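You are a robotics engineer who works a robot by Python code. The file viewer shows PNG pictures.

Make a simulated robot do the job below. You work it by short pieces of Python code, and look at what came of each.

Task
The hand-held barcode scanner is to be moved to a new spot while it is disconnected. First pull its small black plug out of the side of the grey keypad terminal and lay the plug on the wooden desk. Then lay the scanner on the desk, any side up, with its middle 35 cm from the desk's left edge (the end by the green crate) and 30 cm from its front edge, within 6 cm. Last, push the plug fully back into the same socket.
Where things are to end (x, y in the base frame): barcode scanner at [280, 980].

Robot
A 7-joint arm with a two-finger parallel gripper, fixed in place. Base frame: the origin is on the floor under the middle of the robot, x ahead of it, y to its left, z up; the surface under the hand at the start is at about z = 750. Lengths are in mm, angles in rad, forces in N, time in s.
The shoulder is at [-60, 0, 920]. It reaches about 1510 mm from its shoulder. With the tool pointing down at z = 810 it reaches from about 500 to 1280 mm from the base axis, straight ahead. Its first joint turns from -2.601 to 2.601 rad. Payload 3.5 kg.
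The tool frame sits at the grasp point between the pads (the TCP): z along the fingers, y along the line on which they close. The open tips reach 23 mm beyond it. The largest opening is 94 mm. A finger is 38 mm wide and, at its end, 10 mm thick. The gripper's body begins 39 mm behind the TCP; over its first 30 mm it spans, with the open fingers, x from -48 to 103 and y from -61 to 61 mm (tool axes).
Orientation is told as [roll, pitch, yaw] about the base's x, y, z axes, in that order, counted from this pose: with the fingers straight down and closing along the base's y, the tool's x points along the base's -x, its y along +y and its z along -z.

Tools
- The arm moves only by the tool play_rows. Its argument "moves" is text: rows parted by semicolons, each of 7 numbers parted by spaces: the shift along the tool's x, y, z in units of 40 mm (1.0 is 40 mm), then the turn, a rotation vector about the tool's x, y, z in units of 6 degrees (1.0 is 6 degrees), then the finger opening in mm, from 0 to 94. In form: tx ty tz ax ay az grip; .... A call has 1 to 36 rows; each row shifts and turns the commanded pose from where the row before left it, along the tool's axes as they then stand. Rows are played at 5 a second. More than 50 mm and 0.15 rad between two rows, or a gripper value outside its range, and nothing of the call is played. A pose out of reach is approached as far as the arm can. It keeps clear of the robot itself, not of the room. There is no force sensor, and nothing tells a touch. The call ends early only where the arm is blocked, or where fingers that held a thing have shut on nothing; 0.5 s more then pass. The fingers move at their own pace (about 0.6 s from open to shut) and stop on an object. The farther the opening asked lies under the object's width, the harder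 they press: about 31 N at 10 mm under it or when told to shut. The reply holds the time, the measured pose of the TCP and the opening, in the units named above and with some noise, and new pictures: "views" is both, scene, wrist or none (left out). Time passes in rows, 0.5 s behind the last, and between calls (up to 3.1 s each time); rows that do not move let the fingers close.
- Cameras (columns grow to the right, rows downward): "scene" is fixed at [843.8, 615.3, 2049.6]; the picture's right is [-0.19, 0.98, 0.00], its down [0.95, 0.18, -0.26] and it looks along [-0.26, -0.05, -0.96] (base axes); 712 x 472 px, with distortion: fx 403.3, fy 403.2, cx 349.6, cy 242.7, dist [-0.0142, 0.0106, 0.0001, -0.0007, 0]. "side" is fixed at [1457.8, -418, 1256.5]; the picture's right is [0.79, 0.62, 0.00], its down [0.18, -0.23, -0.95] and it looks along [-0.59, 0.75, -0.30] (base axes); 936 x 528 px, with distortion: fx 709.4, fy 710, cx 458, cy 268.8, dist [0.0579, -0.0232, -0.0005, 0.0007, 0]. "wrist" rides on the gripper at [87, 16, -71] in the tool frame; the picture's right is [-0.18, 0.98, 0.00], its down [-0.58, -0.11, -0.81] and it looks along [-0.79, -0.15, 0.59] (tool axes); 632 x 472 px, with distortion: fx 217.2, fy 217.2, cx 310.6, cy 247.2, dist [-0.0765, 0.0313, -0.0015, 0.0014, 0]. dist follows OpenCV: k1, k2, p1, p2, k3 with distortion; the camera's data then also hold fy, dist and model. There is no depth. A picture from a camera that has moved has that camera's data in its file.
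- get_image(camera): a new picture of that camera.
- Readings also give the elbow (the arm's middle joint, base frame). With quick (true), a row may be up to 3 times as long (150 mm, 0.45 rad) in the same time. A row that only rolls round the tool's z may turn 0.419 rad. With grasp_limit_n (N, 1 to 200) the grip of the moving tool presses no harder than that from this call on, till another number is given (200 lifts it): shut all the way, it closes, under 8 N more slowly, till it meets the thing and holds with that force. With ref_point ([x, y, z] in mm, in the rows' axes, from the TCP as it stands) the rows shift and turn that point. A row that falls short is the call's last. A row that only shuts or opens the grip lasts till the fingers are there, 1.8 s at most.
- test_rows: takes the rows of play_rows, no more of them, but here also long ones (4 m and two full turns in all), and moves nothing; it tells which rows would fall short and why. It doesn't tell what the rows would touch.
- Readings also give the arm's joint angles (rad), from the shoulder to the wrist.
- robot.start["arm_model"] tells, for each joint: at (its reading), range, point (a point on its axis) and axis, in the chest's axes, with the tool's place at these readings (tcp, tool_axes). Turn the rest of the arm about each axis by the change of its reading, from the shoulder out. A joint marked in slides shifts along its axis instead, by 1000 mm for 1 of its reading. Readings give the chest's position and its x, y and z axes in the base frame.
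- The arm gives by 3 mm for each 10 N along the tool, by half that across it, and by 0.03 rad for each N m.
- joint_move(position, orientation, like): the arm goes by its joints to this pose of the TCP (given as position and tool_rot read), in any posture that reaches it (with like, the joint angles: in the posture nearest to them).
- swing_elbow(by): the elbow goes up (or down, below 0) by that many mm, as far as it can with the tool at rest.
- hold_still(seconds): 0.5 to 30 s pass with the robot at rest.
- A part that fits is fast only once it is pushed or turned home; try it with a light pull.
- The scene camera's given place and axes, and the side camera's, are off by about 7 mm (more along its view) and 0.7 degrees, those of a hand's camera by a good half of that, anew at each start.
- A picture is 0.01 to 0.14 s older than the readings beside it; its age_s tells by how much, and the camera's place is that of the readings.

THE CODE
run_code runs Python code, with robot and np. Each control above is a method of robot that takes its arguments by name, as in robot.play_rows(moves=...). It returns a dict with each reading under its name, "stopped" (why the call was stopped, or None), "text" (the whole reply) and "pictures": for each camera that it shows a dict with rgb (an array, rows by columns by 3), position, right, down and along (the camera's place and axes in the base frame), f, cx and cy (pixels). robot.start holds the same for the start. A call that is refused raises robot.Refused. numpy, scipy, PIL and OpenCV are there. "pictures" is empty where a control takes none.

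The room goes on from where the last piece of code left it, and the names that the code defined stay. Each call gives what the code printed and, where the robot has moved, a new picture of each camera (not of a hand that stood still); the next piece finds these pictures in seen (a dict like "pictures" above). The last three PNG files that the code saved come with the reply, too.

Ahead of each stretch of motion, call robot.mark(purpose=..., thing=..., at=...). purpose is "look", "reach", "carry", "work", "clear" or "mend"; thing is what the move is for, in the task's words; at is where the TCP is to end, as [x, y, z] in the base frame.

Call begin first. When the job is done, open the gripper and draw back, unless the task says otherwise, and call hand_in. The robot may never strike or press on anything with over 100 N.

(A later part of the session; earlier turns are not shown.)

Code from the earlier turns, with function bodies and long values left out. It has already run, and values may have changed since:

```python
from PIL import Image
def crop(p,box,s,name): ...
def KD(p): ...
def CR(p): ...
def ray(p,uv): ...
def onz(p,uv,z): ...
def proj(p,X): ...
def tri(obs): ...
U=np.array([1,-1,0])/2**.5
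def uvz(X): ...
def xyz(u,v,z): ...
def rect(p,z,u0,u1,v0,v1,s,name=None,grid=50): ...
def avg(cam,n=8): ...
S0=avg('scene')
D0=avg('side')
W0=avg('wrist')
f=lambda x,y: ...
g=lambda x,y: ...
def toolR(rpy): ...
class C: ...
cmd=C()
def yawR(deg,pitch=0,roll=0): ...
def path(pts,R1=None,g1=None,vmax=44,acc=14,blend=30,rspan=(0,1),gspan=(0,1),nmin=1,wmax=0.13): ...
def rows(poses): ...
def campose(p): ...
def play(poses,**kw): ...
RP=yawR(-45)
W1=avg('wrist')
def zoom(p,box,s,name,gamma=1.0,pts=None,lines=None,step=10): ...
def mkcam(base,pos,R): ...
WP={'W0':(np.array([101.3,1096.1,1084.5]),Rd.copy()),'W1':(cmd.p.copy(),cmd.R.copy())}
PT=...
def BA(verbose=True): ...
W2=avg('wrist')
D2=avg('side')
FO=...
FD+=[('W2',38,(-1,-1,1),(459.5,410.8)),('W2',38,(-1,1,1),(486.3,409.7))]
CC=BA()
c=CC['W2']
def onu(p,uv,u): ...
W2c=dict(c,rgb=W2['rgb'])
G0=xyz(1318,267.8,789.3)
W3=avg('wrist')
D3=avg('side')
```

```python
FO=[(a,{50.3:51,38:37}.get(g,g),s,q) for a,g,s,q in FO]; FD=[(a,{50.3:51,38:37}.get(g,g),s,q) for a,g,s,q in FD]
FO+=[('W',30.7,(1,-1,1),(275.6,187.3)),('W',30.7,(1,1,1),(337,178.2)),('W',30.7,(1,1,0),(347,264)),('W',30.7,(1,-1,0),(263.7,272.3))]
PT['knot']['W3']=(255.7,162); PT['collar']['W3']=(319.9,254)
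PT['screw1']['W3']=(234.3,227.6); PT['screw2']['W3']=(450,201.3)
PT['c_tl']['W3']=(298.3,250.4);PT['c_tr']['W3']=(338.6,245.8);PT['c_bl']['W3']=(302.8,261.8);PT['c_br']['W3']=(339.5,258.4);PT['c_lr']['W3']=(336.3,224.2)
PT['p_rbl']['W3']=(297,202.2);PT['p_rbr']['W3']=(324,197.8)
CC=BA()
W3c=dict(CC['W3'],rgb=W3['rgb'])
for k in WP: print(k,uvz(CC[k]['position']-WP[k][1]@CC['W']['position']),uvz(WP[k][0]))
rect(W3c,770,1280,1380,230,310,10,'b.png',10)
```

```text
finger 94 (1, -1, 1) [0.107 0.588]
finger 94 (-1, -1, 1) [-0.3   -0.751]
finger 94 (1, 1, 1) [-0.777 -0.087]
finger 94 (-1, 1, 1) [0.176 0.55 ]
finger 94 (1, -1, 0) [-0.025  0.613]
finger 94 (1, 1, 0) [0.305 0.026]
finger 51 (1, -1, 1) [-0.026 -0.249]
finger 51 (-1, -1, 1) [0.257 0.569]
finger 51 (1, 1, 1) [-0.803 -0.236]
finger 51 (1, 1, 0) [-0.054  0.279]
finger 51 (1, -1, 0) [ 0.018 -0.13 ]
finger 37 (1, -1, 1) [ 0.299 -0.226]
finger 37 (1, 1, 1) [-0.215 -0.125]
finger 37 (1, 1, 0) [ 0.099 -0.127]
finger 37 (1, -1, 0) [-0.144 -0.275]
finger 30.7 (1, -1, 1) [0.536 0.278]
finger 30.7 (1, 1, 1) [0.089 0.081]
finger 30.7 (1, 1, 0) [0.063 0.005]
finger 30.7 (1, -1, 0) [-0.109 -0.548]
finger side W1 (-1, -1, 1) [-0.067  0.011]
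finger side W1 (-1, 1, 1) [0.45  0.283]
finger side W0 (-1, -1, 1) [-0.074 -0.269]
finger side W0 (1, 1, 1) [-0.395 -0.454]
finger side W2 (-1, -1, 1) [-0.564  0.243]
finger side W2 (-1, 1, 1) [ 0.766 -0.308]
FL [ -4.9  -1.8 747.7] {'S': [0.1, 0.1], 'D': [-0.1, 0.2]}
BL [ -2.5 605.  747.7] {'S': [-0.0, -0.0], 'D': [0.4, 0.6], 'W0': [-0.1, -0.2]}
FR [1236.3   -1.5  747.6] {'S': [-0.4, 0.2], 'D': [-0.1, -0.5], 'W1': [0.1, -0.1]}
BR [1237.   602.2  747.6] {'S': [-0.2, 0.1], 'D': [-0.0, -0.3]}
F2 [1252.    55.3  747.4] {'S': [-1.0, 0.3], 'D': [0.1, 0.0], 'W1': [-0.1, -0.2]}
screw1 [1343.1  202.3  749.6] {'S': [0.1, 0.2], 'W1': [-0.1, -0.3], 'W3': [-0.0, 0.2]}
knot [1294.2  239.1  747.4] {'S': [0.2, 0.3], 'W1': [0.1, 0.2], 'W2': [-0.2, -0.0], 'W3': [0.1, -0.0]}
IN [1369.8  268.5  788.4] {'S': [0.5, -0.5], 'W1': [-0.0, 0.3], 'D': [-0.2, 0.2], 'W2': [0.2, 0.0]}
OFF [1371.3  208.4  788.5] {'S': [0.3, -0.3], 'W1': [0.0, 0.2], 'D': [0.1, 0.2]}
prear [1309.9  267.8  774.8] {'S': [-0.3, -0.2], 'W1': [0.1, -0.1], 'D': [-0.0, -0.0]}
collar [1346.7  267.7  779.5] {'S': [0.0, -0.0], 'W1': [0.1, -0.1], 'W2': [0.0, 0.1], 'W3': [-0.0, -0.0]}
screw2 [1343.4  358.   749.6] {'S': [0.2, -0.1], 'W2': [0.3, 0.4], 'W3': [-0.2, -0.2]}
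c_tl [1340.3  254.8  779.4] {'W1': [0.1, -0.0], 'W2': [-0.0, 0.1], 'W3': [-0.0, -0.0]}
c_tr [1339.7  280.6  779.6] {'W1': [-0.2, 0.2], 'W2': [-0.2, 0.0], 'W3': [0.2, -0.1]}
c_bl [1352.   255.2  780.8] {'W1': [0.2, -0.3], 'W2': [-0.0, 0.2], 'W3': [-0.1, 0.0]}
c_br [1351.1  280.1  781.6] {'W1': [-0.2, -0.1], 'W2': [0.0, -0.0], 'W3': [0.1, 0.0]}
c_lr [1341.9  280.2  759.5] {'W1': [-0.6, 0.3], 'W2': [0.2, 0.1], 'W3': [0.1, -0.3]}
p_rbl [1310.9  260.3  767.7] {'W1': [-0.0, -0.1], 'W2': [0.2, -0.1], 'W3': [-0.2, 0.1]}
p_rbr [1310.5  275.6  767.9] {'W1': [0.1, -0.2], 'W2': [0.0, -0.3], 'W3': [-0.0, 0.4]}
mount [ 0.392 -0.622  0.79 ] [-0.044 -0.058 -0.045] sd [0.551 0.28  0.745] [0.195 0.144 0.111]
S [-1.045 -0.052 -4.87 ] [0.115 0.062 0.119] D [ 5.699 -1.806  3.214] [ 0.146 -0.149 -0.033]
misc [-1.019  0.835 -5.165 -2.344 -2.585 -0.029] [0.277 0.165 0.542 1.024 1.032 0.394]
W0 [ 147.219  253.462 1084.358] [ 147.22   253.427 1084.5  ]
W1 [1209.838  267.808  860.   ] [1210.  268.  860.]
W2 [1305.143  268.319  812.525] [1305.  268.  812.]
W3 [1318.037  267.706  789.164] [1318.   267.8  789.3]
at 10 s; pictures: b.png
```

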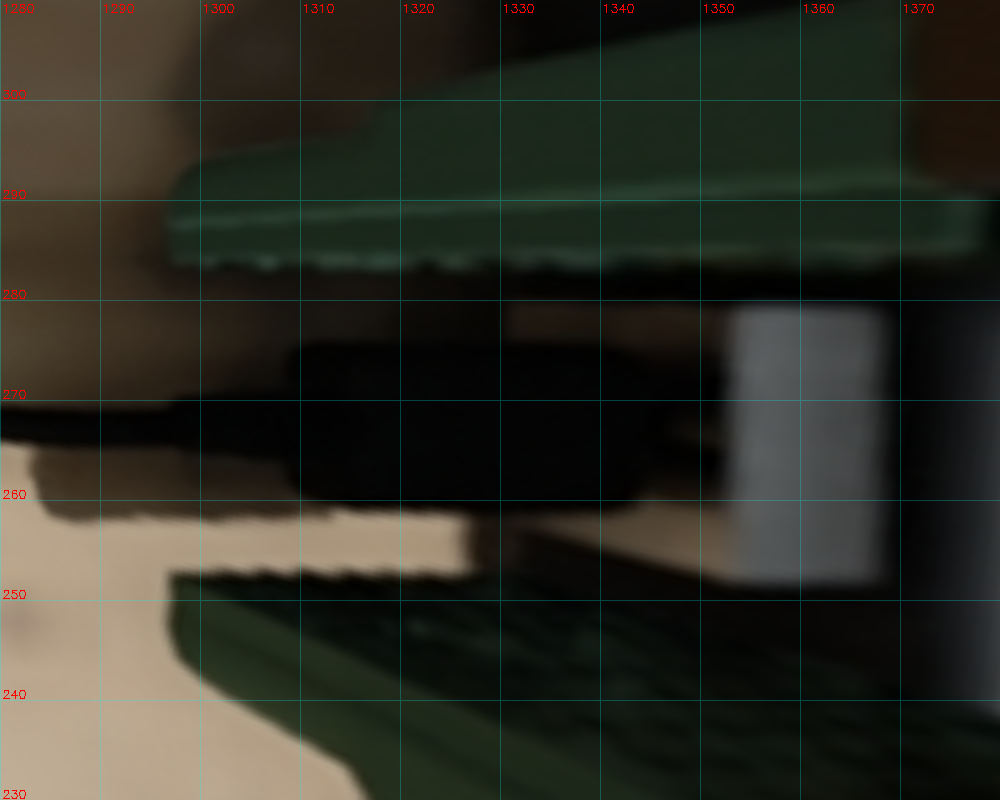

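```python
robot.mark(purpose='reach',thing='small black plug',at=G0.round(1).tolist())
r=play([(cmd.p,cmd.R,0)])
W4=avg('wrist',12);D4=avg('side')
zoom(W4,(270,160,370,280),9,'a.png',.5)
zoom(W4,(200,110,480,300),5,'c.png',.6)
```

```text
stopped: None t 10.5 gap 16.0 rot [-0.003, -0.003, -0.786]
 cmd [1318.   267.8  789.3] read [1322.007  266.296  791.3  ] cam [1320.994  268.852  791.671] cam rot err(deg, tool) [ 0.049 -0.104  0.127]
at 11 s; pictures: scene, wrist, side, a.png, c.png
```

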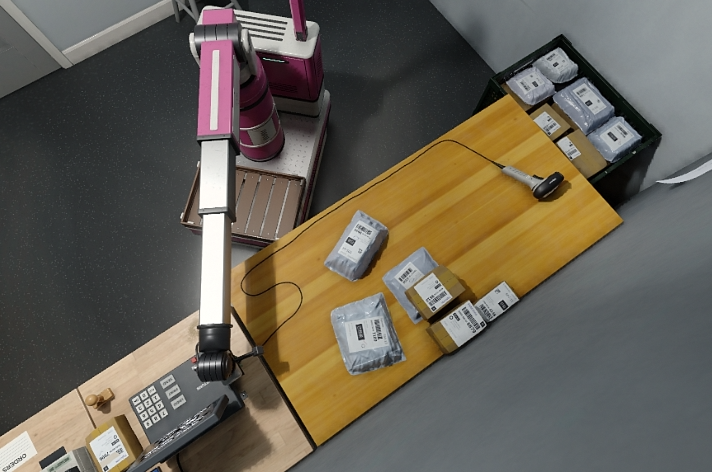

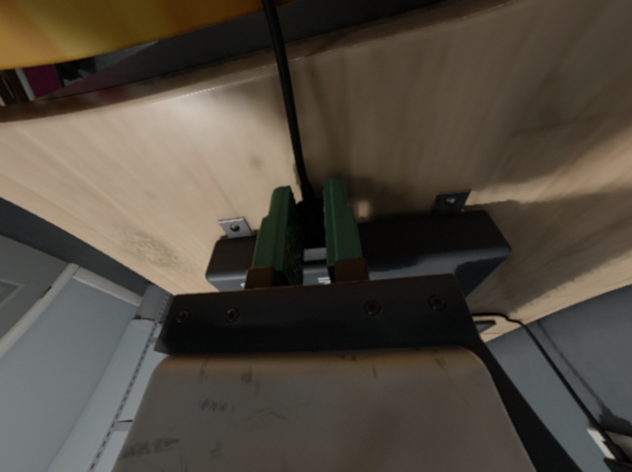

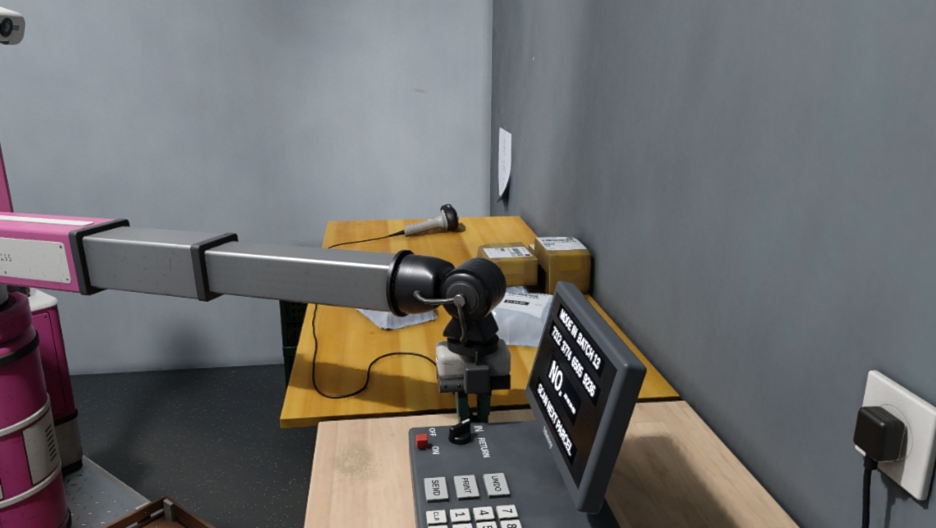

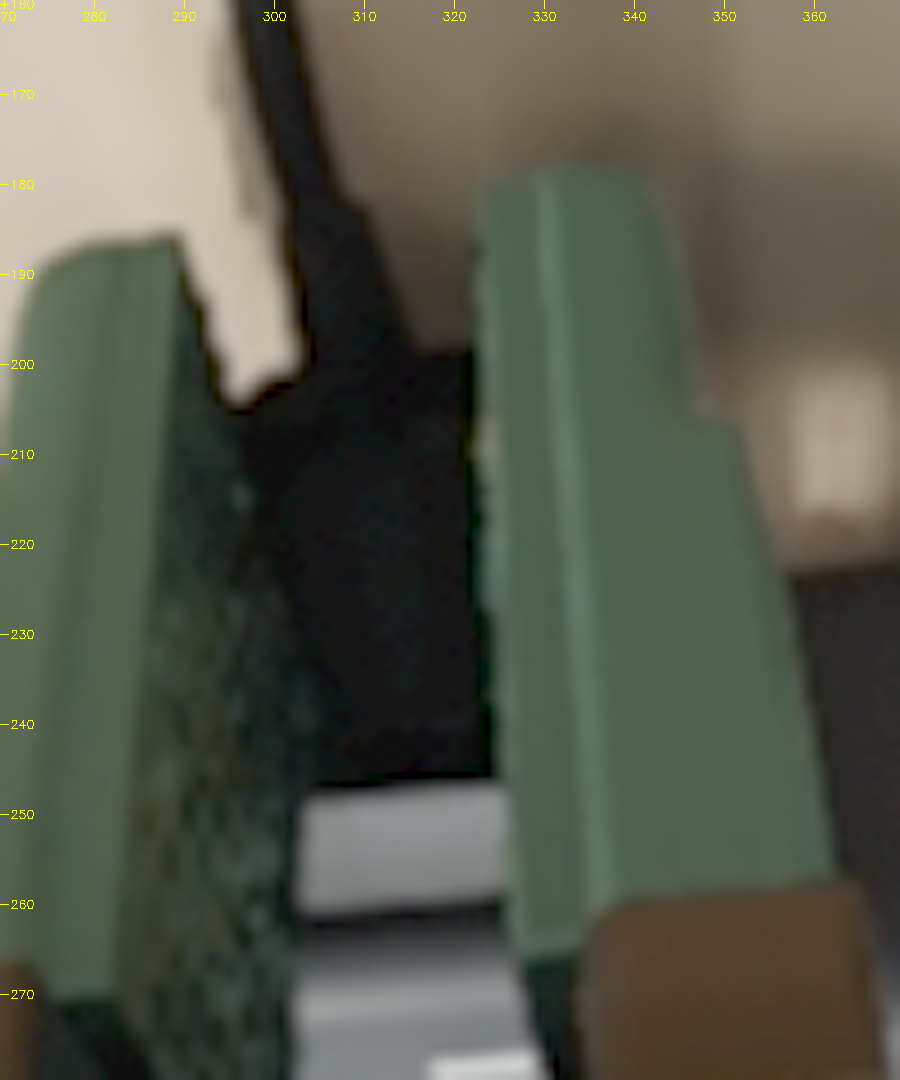

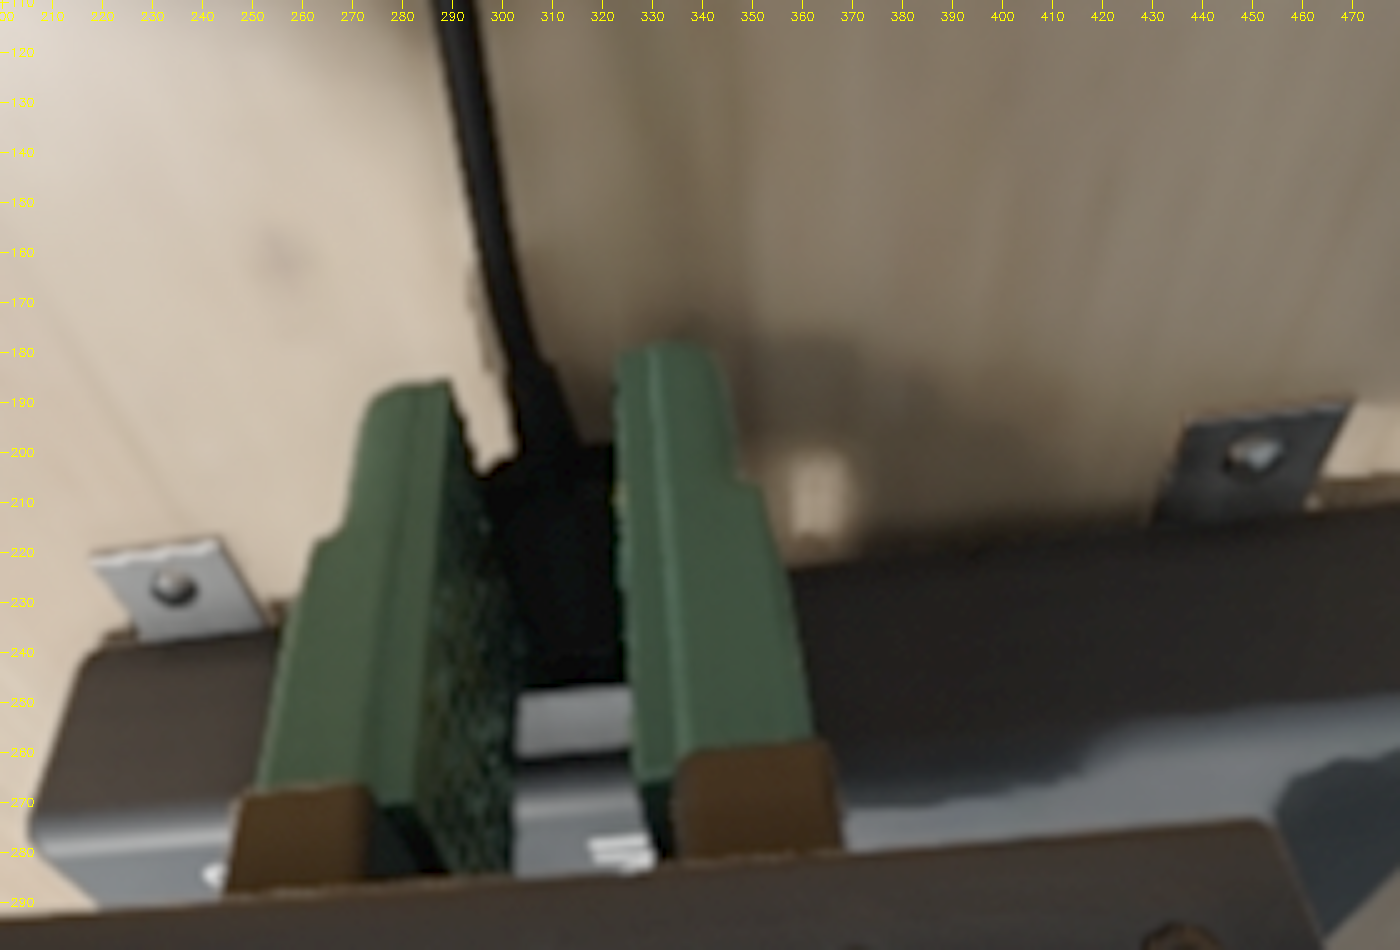

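```python
q=G0-30*U
robot.mark(purpose='work',thing='small black plug',at=q.round(1).tolist())
r=play(path([q],RP,0,vmax=6,acc=2.5))
W5=avg('wrist',12);D5=avg('side',12)
zoom(W5,(270,160,370,290),8,'a.png',.5)
zoom(D5,(430,360,520,450),11,'b.png',.6)
zoom(W5,(200,110,480,300),5,'c.png',.6)
```

```text
stopped: None t 12.2 gap 16.0 rot [-0.003, -0.003, -0.786]
 cmd [1288.   267.8  789.3] read [1291.884  267.993  791.   ] cam [1289.503  266.52   792.644] cam rot err(deg, tool) [ 0.091 -0.144  0.138]
at 12 s; pictures: scene, wrist, side, a.png, b.png, c.png
```

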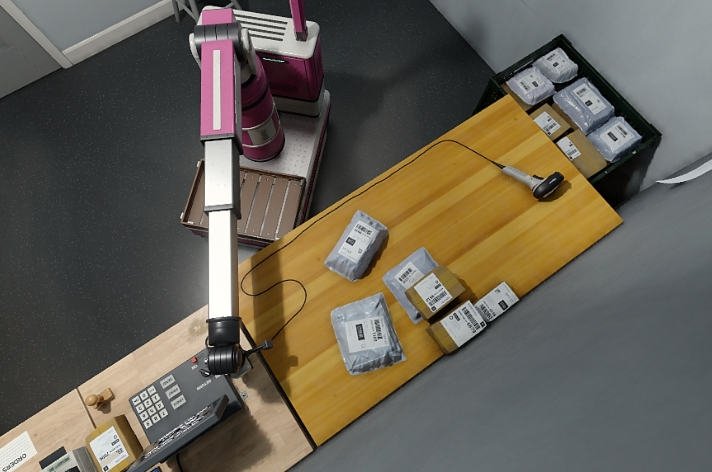

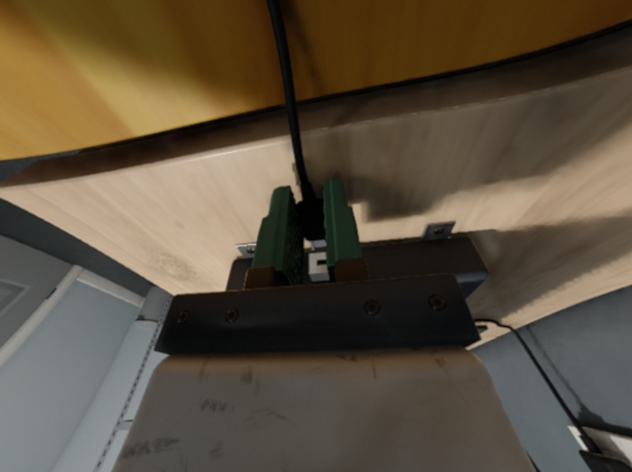

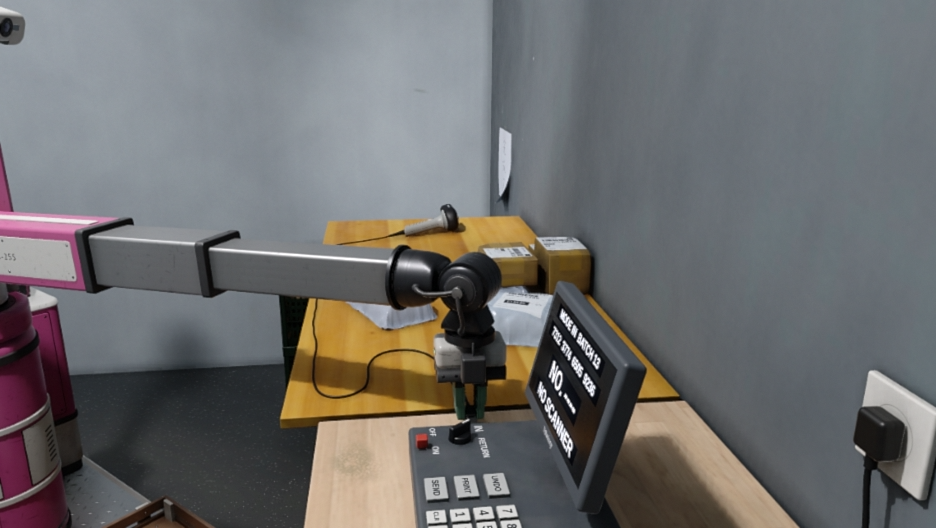

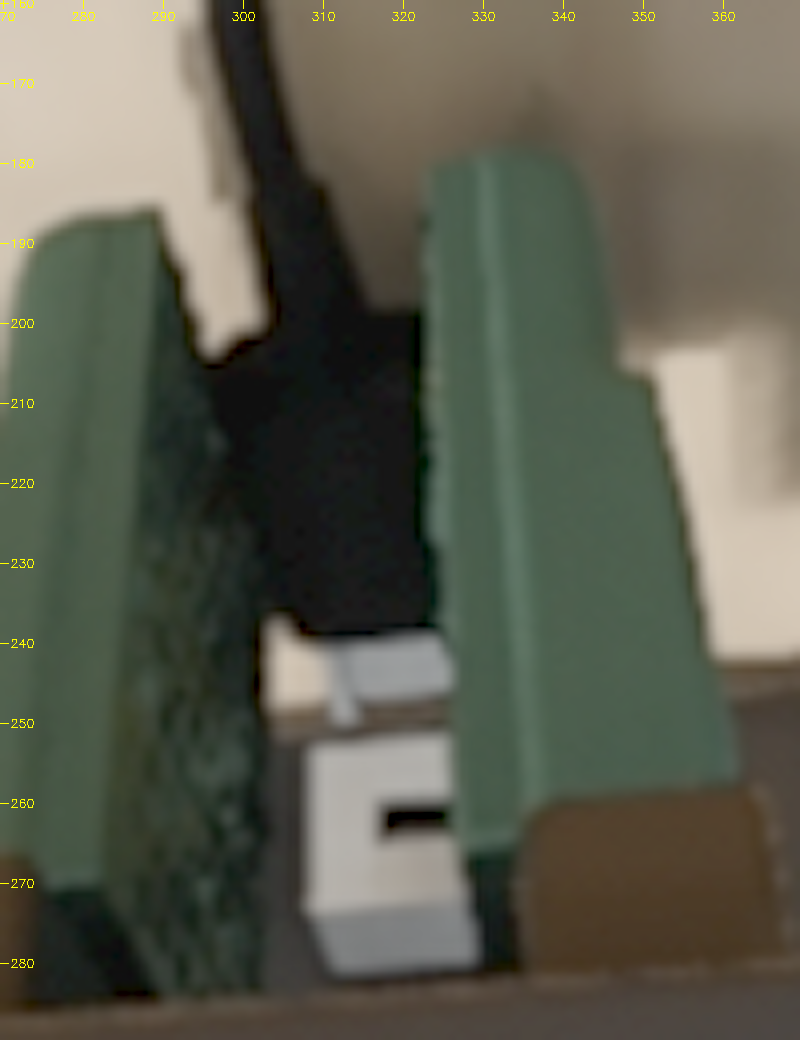

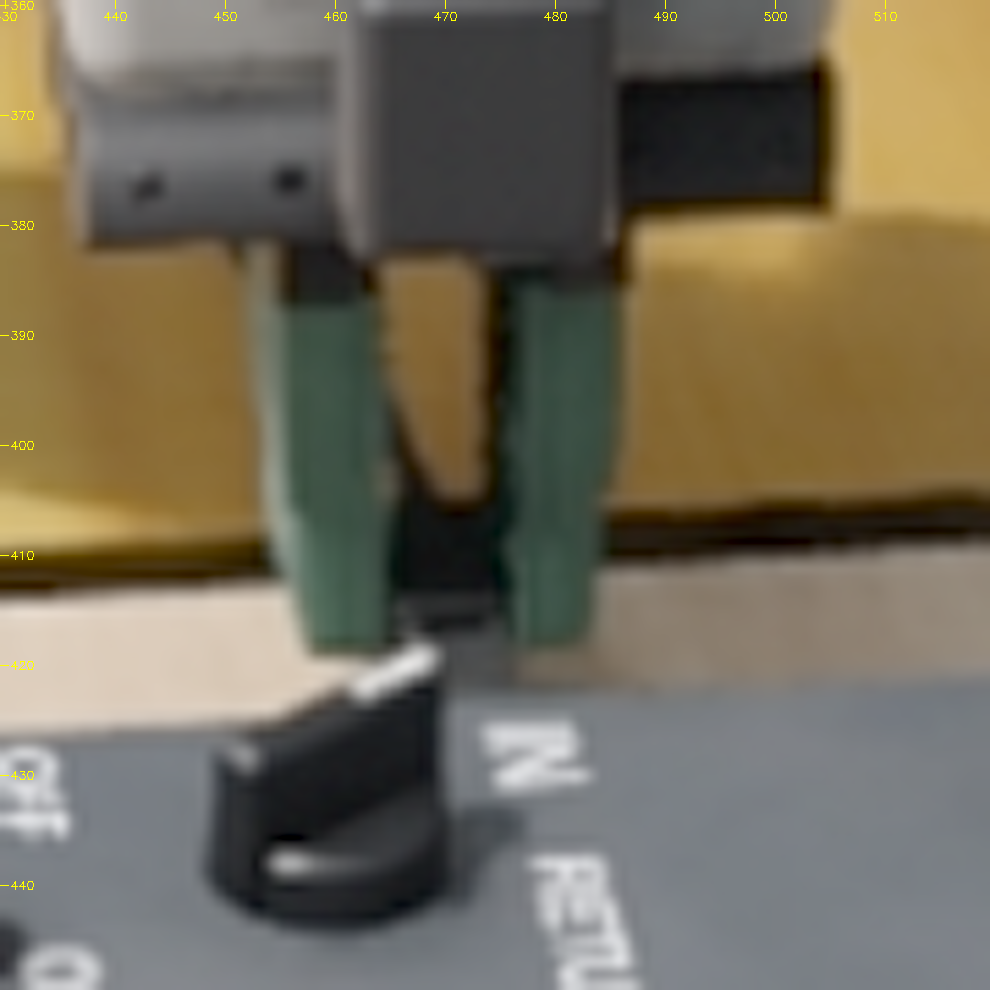

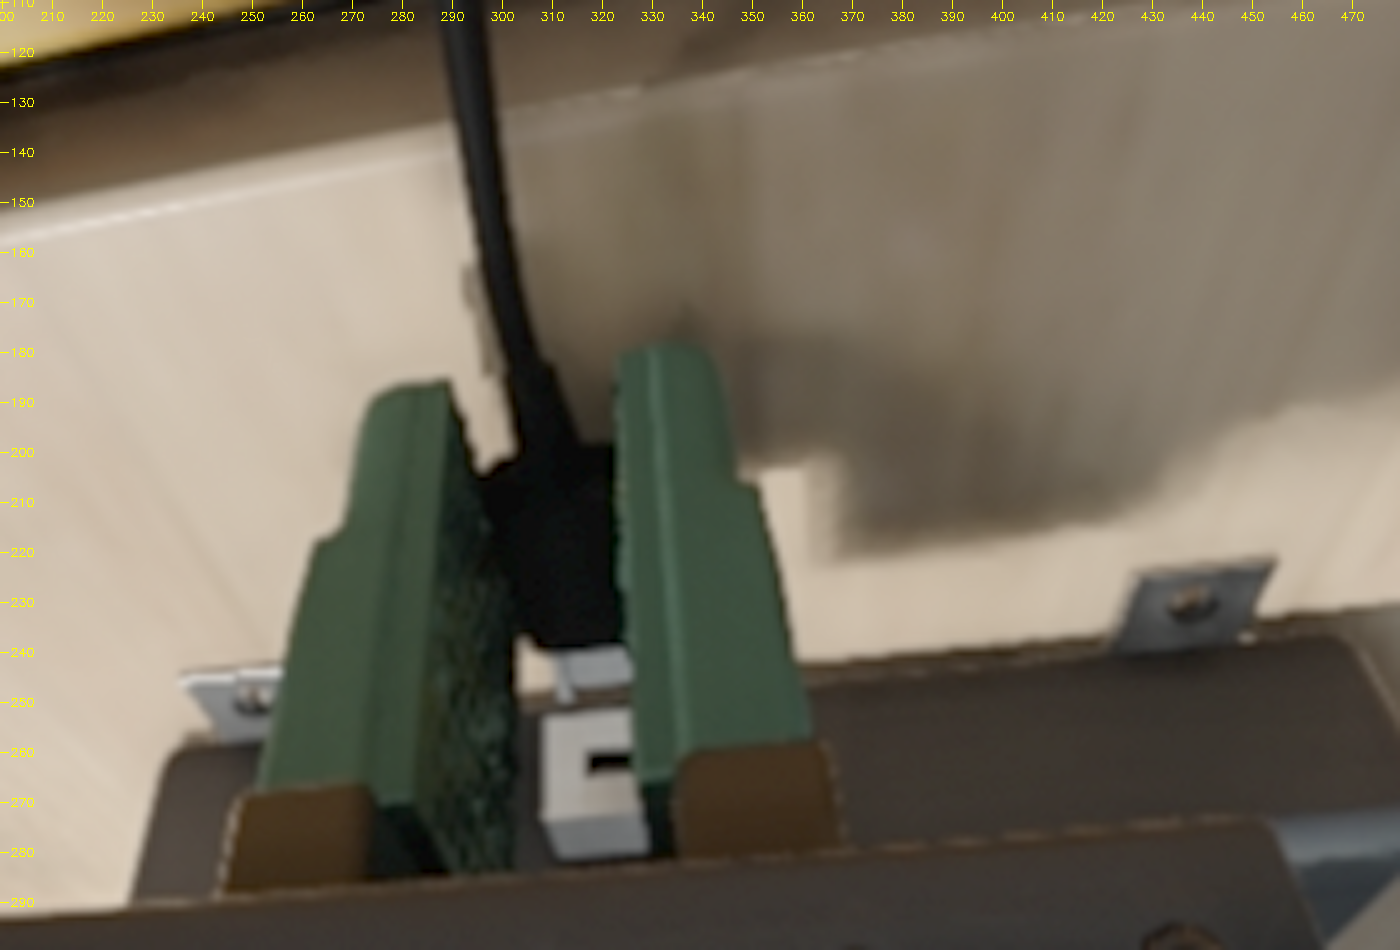

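```python
WP['W5']=(cmd.p.copy(),cmd.R.copy())
L0=xyz(1165,267.8,771.4)
robot.mark(purpose='carry',thing='small black plug',at=L0.round(1).tolist())
r=play(path([xyz(1172,267.8,789),L0],RP,0,vmax=18,acc=5,blend=25))
W6=avg('wrist',12);D6=avg('side',12);S6=avg('scene')
zoom(W6,(270,160,370,290),8,'a.png',.5)
zoom(D6,(410,335,510,425),10,'b.png',.6)
rect(dict(CC['S'],rgb=S6['rgb']),748,800,1400,-50,450,2,'c.png',50);
```

```text
stopped: None t 14.7 gap 16.0 rot [-0.001, -0.003, -0.786]
 cmd [1165.   267.8  771.4] read [1167.716  266.579  771.9  ] cam [1166.616  267.409  775.445] cam rot err(deg, tool) [ 0.09  -0.144  0.113]
at 15 s; pictures: scene, wrist, side, a.png, b.png, c.png
```

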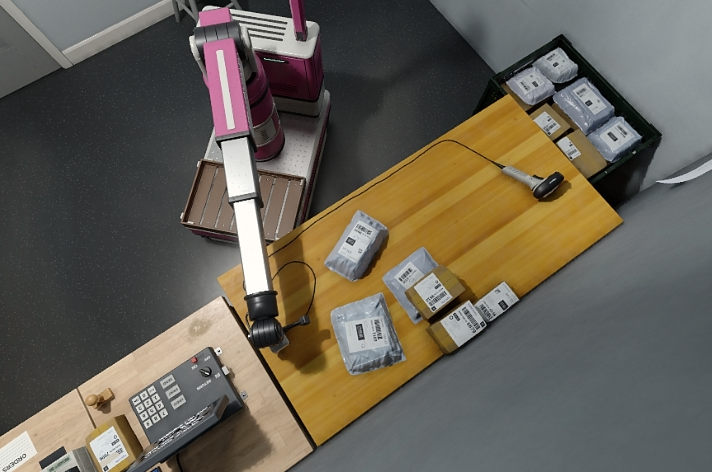

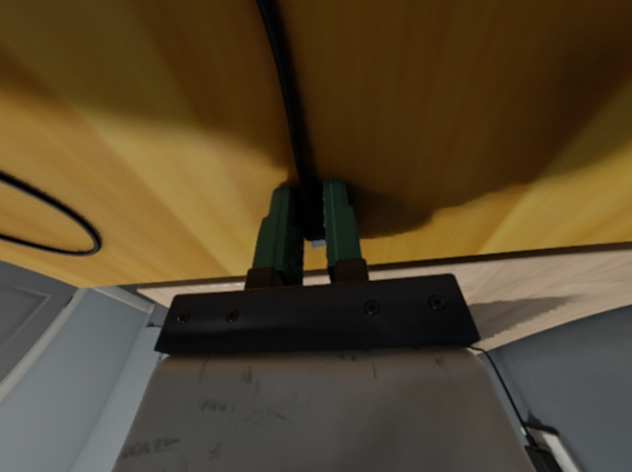

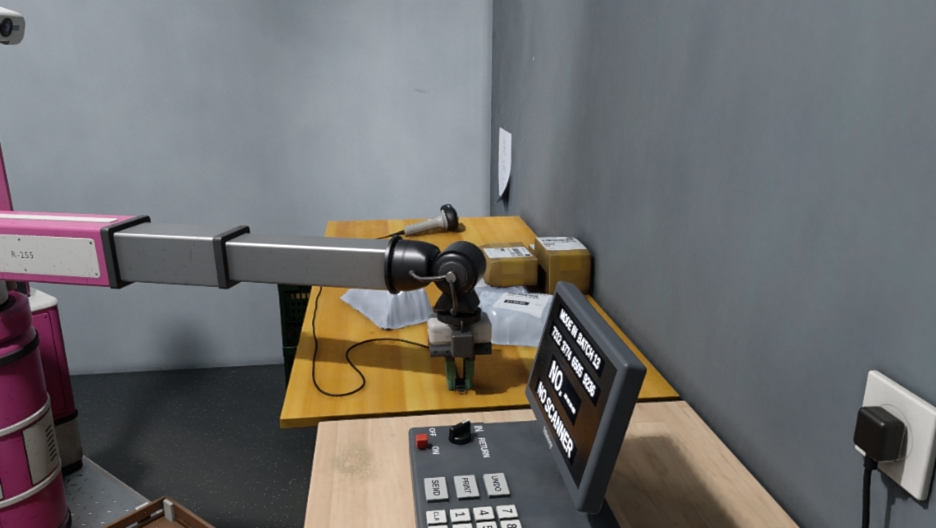

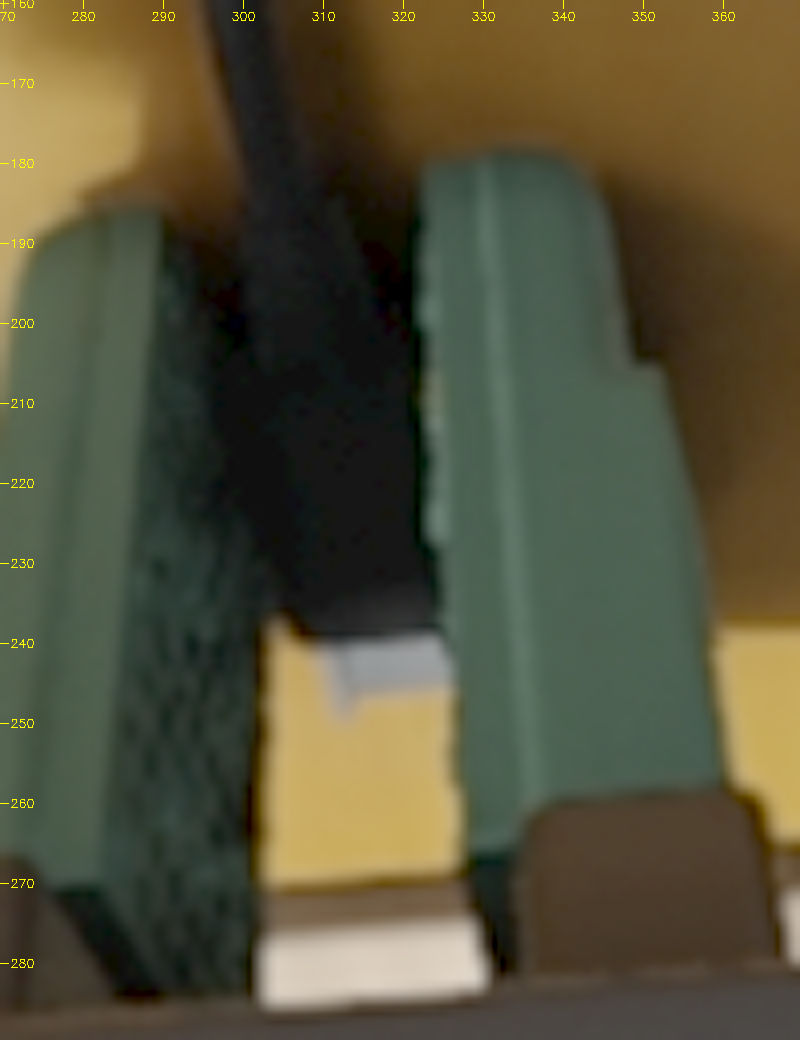

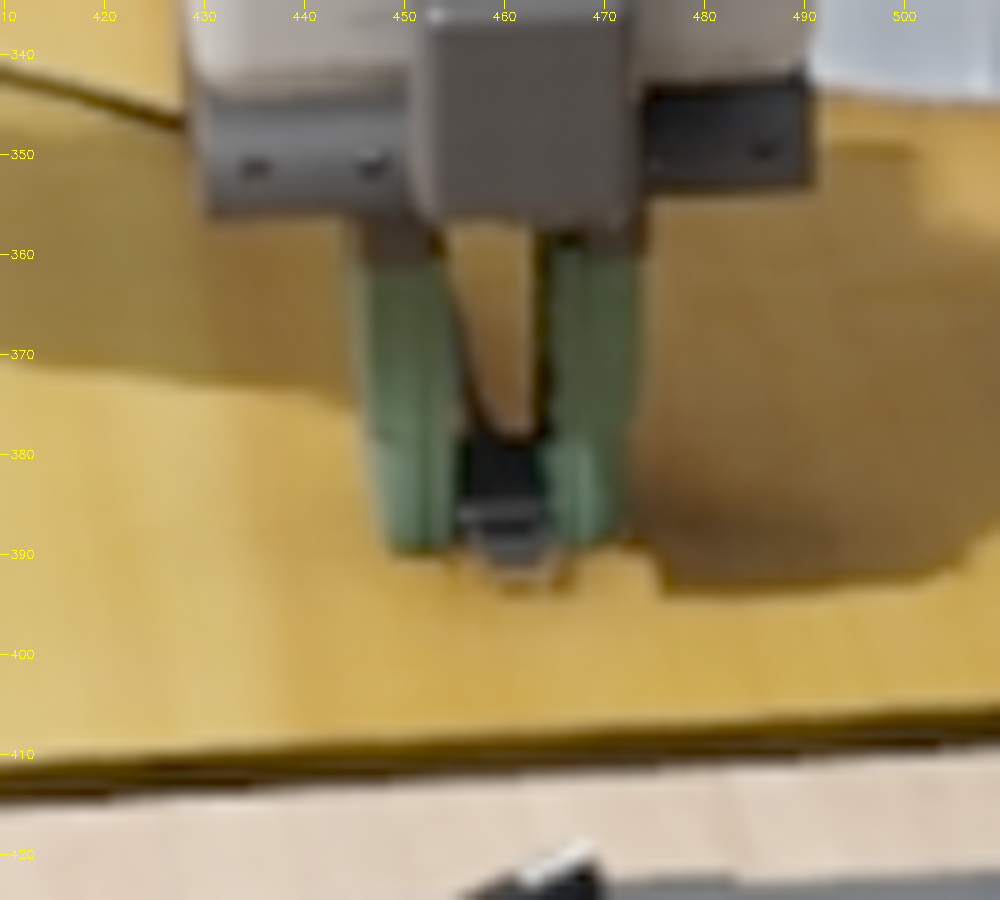

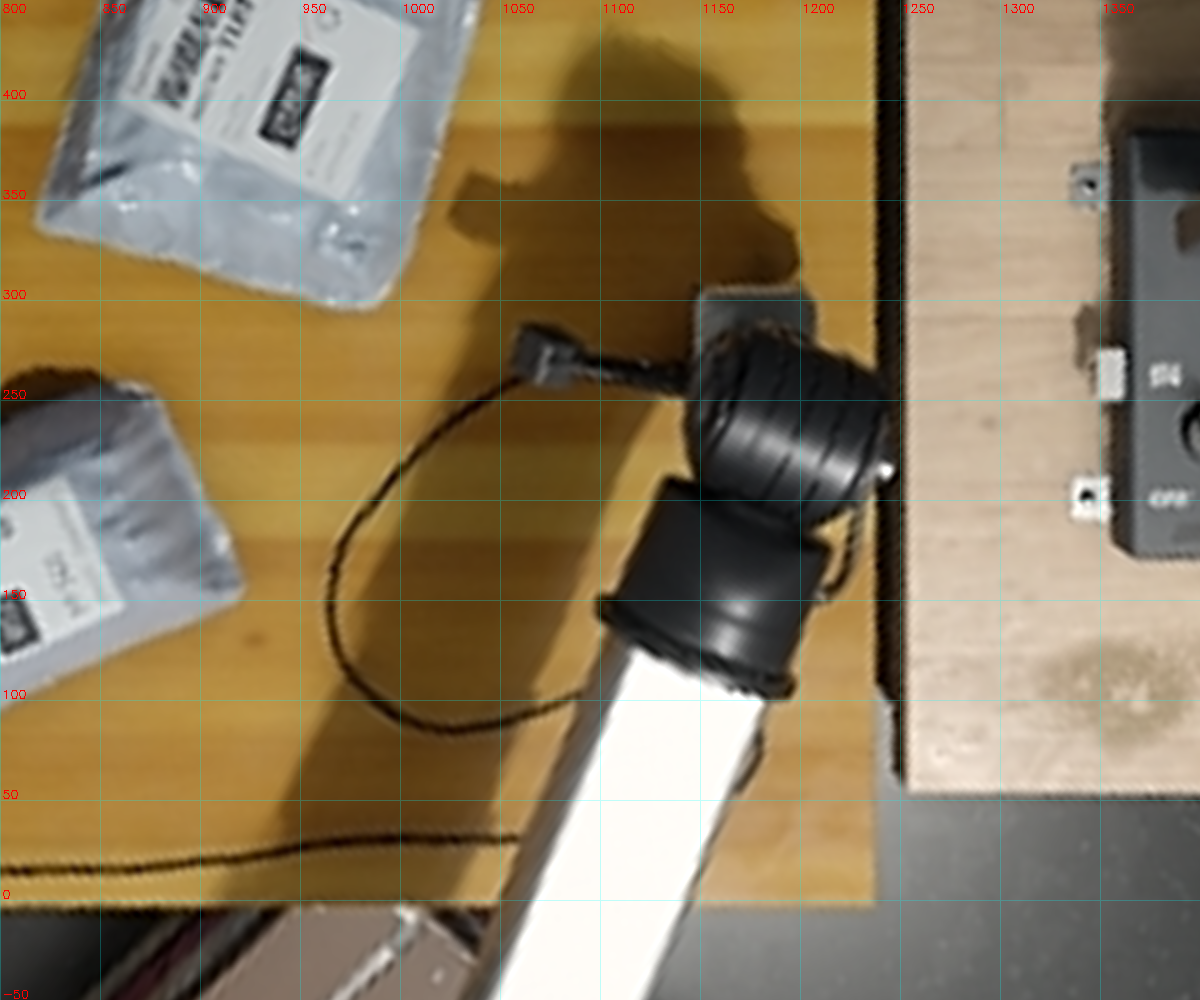

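```python
robot.mark(purpose='clear',thing='small black plug',at=L0.round(1).tolist())
r=play([(cmd.p,cmd.R,34)])
W7=avg('wrist',12);D7=avg('side',12)
Image.fromarray(np.hstack([zoom(W7,(270,160,370,280),7,None,.5),zoom(D7,(430,350,490,420),12,None,.6)])).save('a.png')
Sc=dict(CC['S'],rgb=S6['rgb']);Dc=dict(CC['D'],rgb=D0['rgb']);W0c=dict(CC['W0'],rgb=W0['rgb'])
Image.fromarray(np.hstack([rect(Sc,775,40,280,170,420,3.3,None,20),rect(W0c,775,40,280,170,420,3.3,None,20)])).save('b.png')
zoom(D0,(385,190,475,250),12,'c.png',.8);
```

```text
stopped: None t 15.3 gap 34.0 rot [0.0, -0.002, -0.785]
 cmd [1165.   267.8  771.4] read [1167.504  266.367  772.6  ] cam [1166.293  266.102  773.068] cam rot err(deg, tool) [-0.038 -0.051  0.099]
at 15 s; pictures: scene, wrist, side, a.png, b.png, c.png
```

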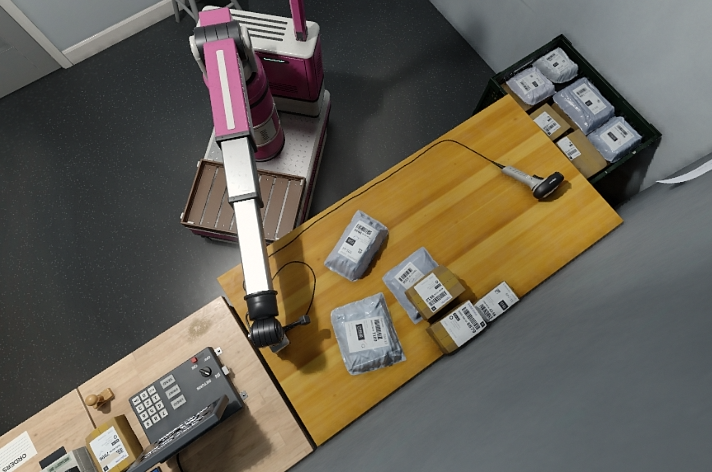

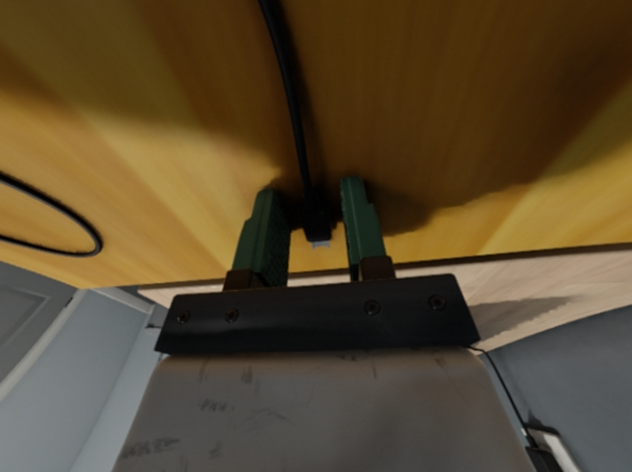

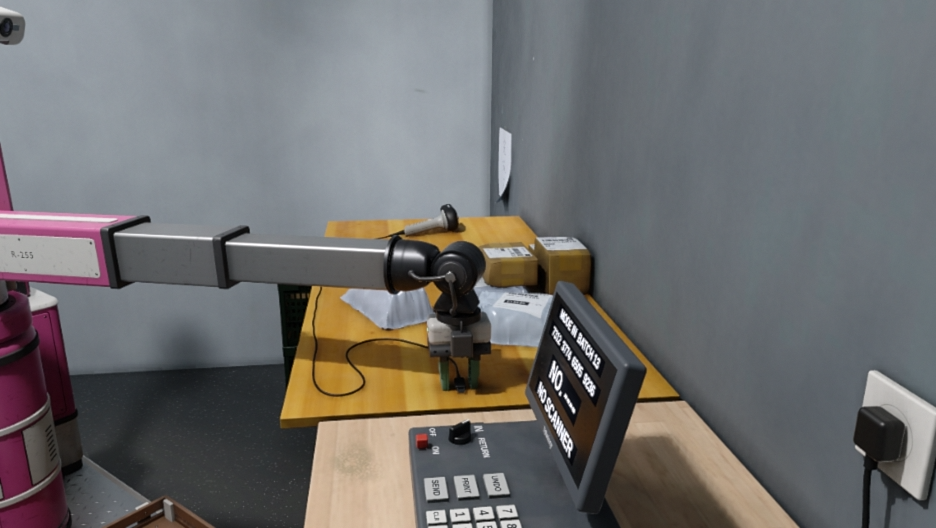

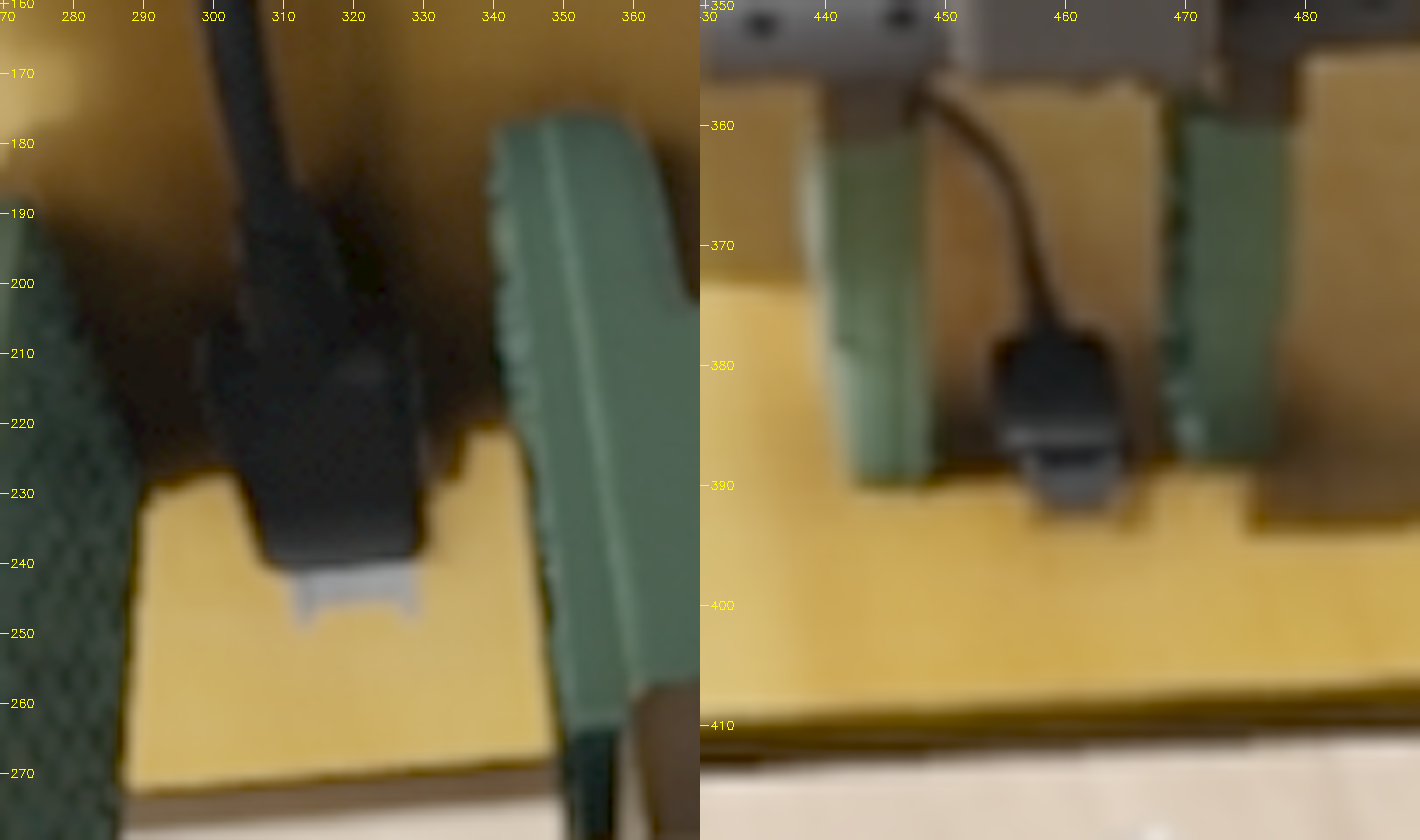

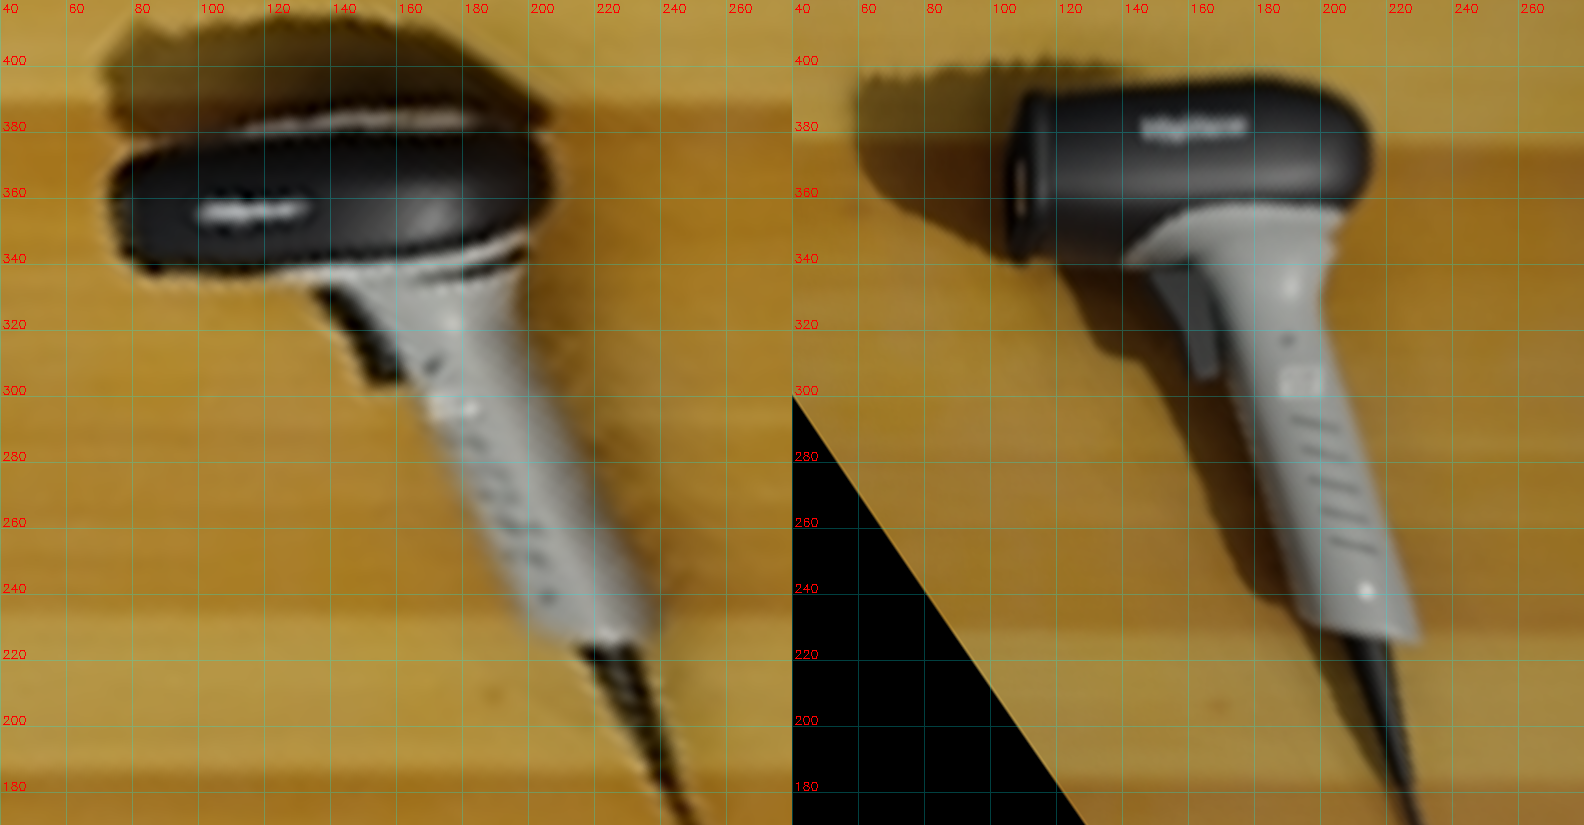

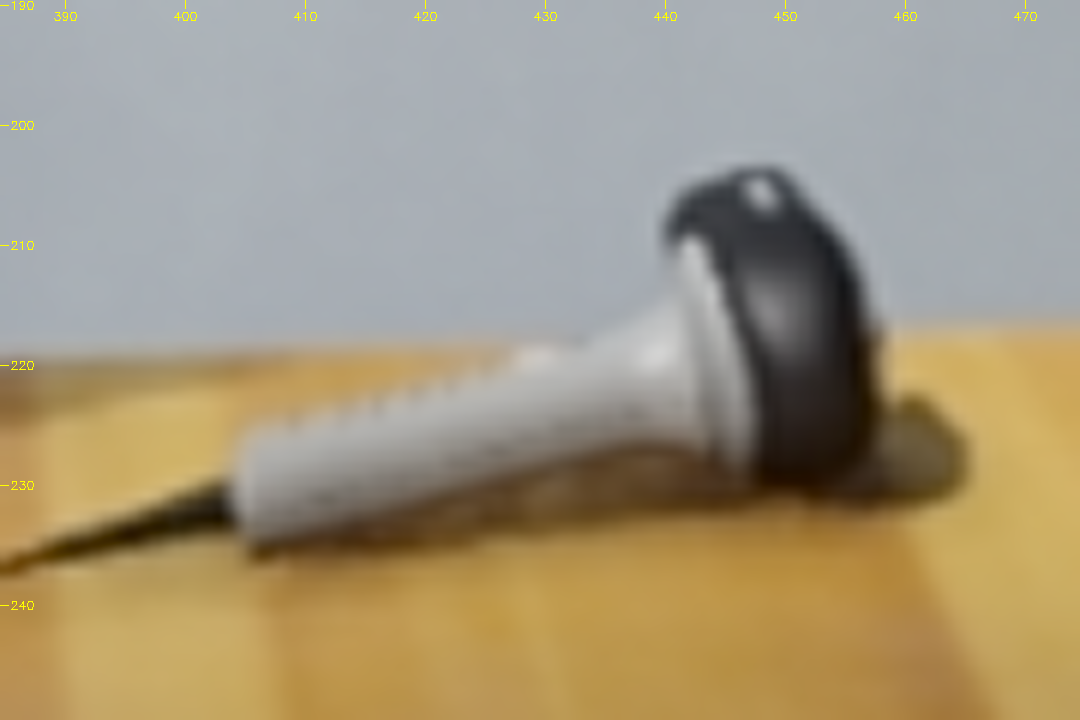

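```python
RS=yawR(65.4); GS=xyz(195.5,280,782)
ps=path([xyz(1165,267.8,905),xyz(330,275,905),xyz(197,278,848)],RS,66,vmax=46,acc=12,blend=90,rspan=(.1,.93),gspan=(.1,.5))
print(len(ps),robot.test_rows(moves=rows(ps+[(GS,RS,66)]))['text'])
robot.mark(purpose='reach',thing='barcode scanner',at=GS.round(1).tolist())
r=play(ps)
def wcam(p,pose=None):
    q,R=pose if pose else (cmd.p,cmd.R)
    return mkcam(p,q+R@CC['W']['position'],R@CR(CC['W']))
W8=wcam(avg('wrist'));D8=dict(CC['D'],rgb=avg('side',16)['rgb']);S8=dict(CC['S'],rgb=avg('scene',16)['rgb'])
rect(W8,775,80,300,200,420,4,'a.png',20)
Image.fromarray(np.hstack([rect(S8,752,1120,1220,220,320,7.2,None,20),zoom(D8,(440,362,480,402),18,None,.6)])).save('b.png')
```

```text
27 every row is in reach
stopped: None t 21.7 gap 66.7 rot [0.0, 0.001, 1.141]
 cmd [197. 278. 848.] read [200.041 275.842 849.   ] cam [198.284 275.56  850.222] cam rot err(deg, tool) [-0.1    0.099  0.046]
at 22 s; pictures: scene, wrist, side, a.png, b.png
```

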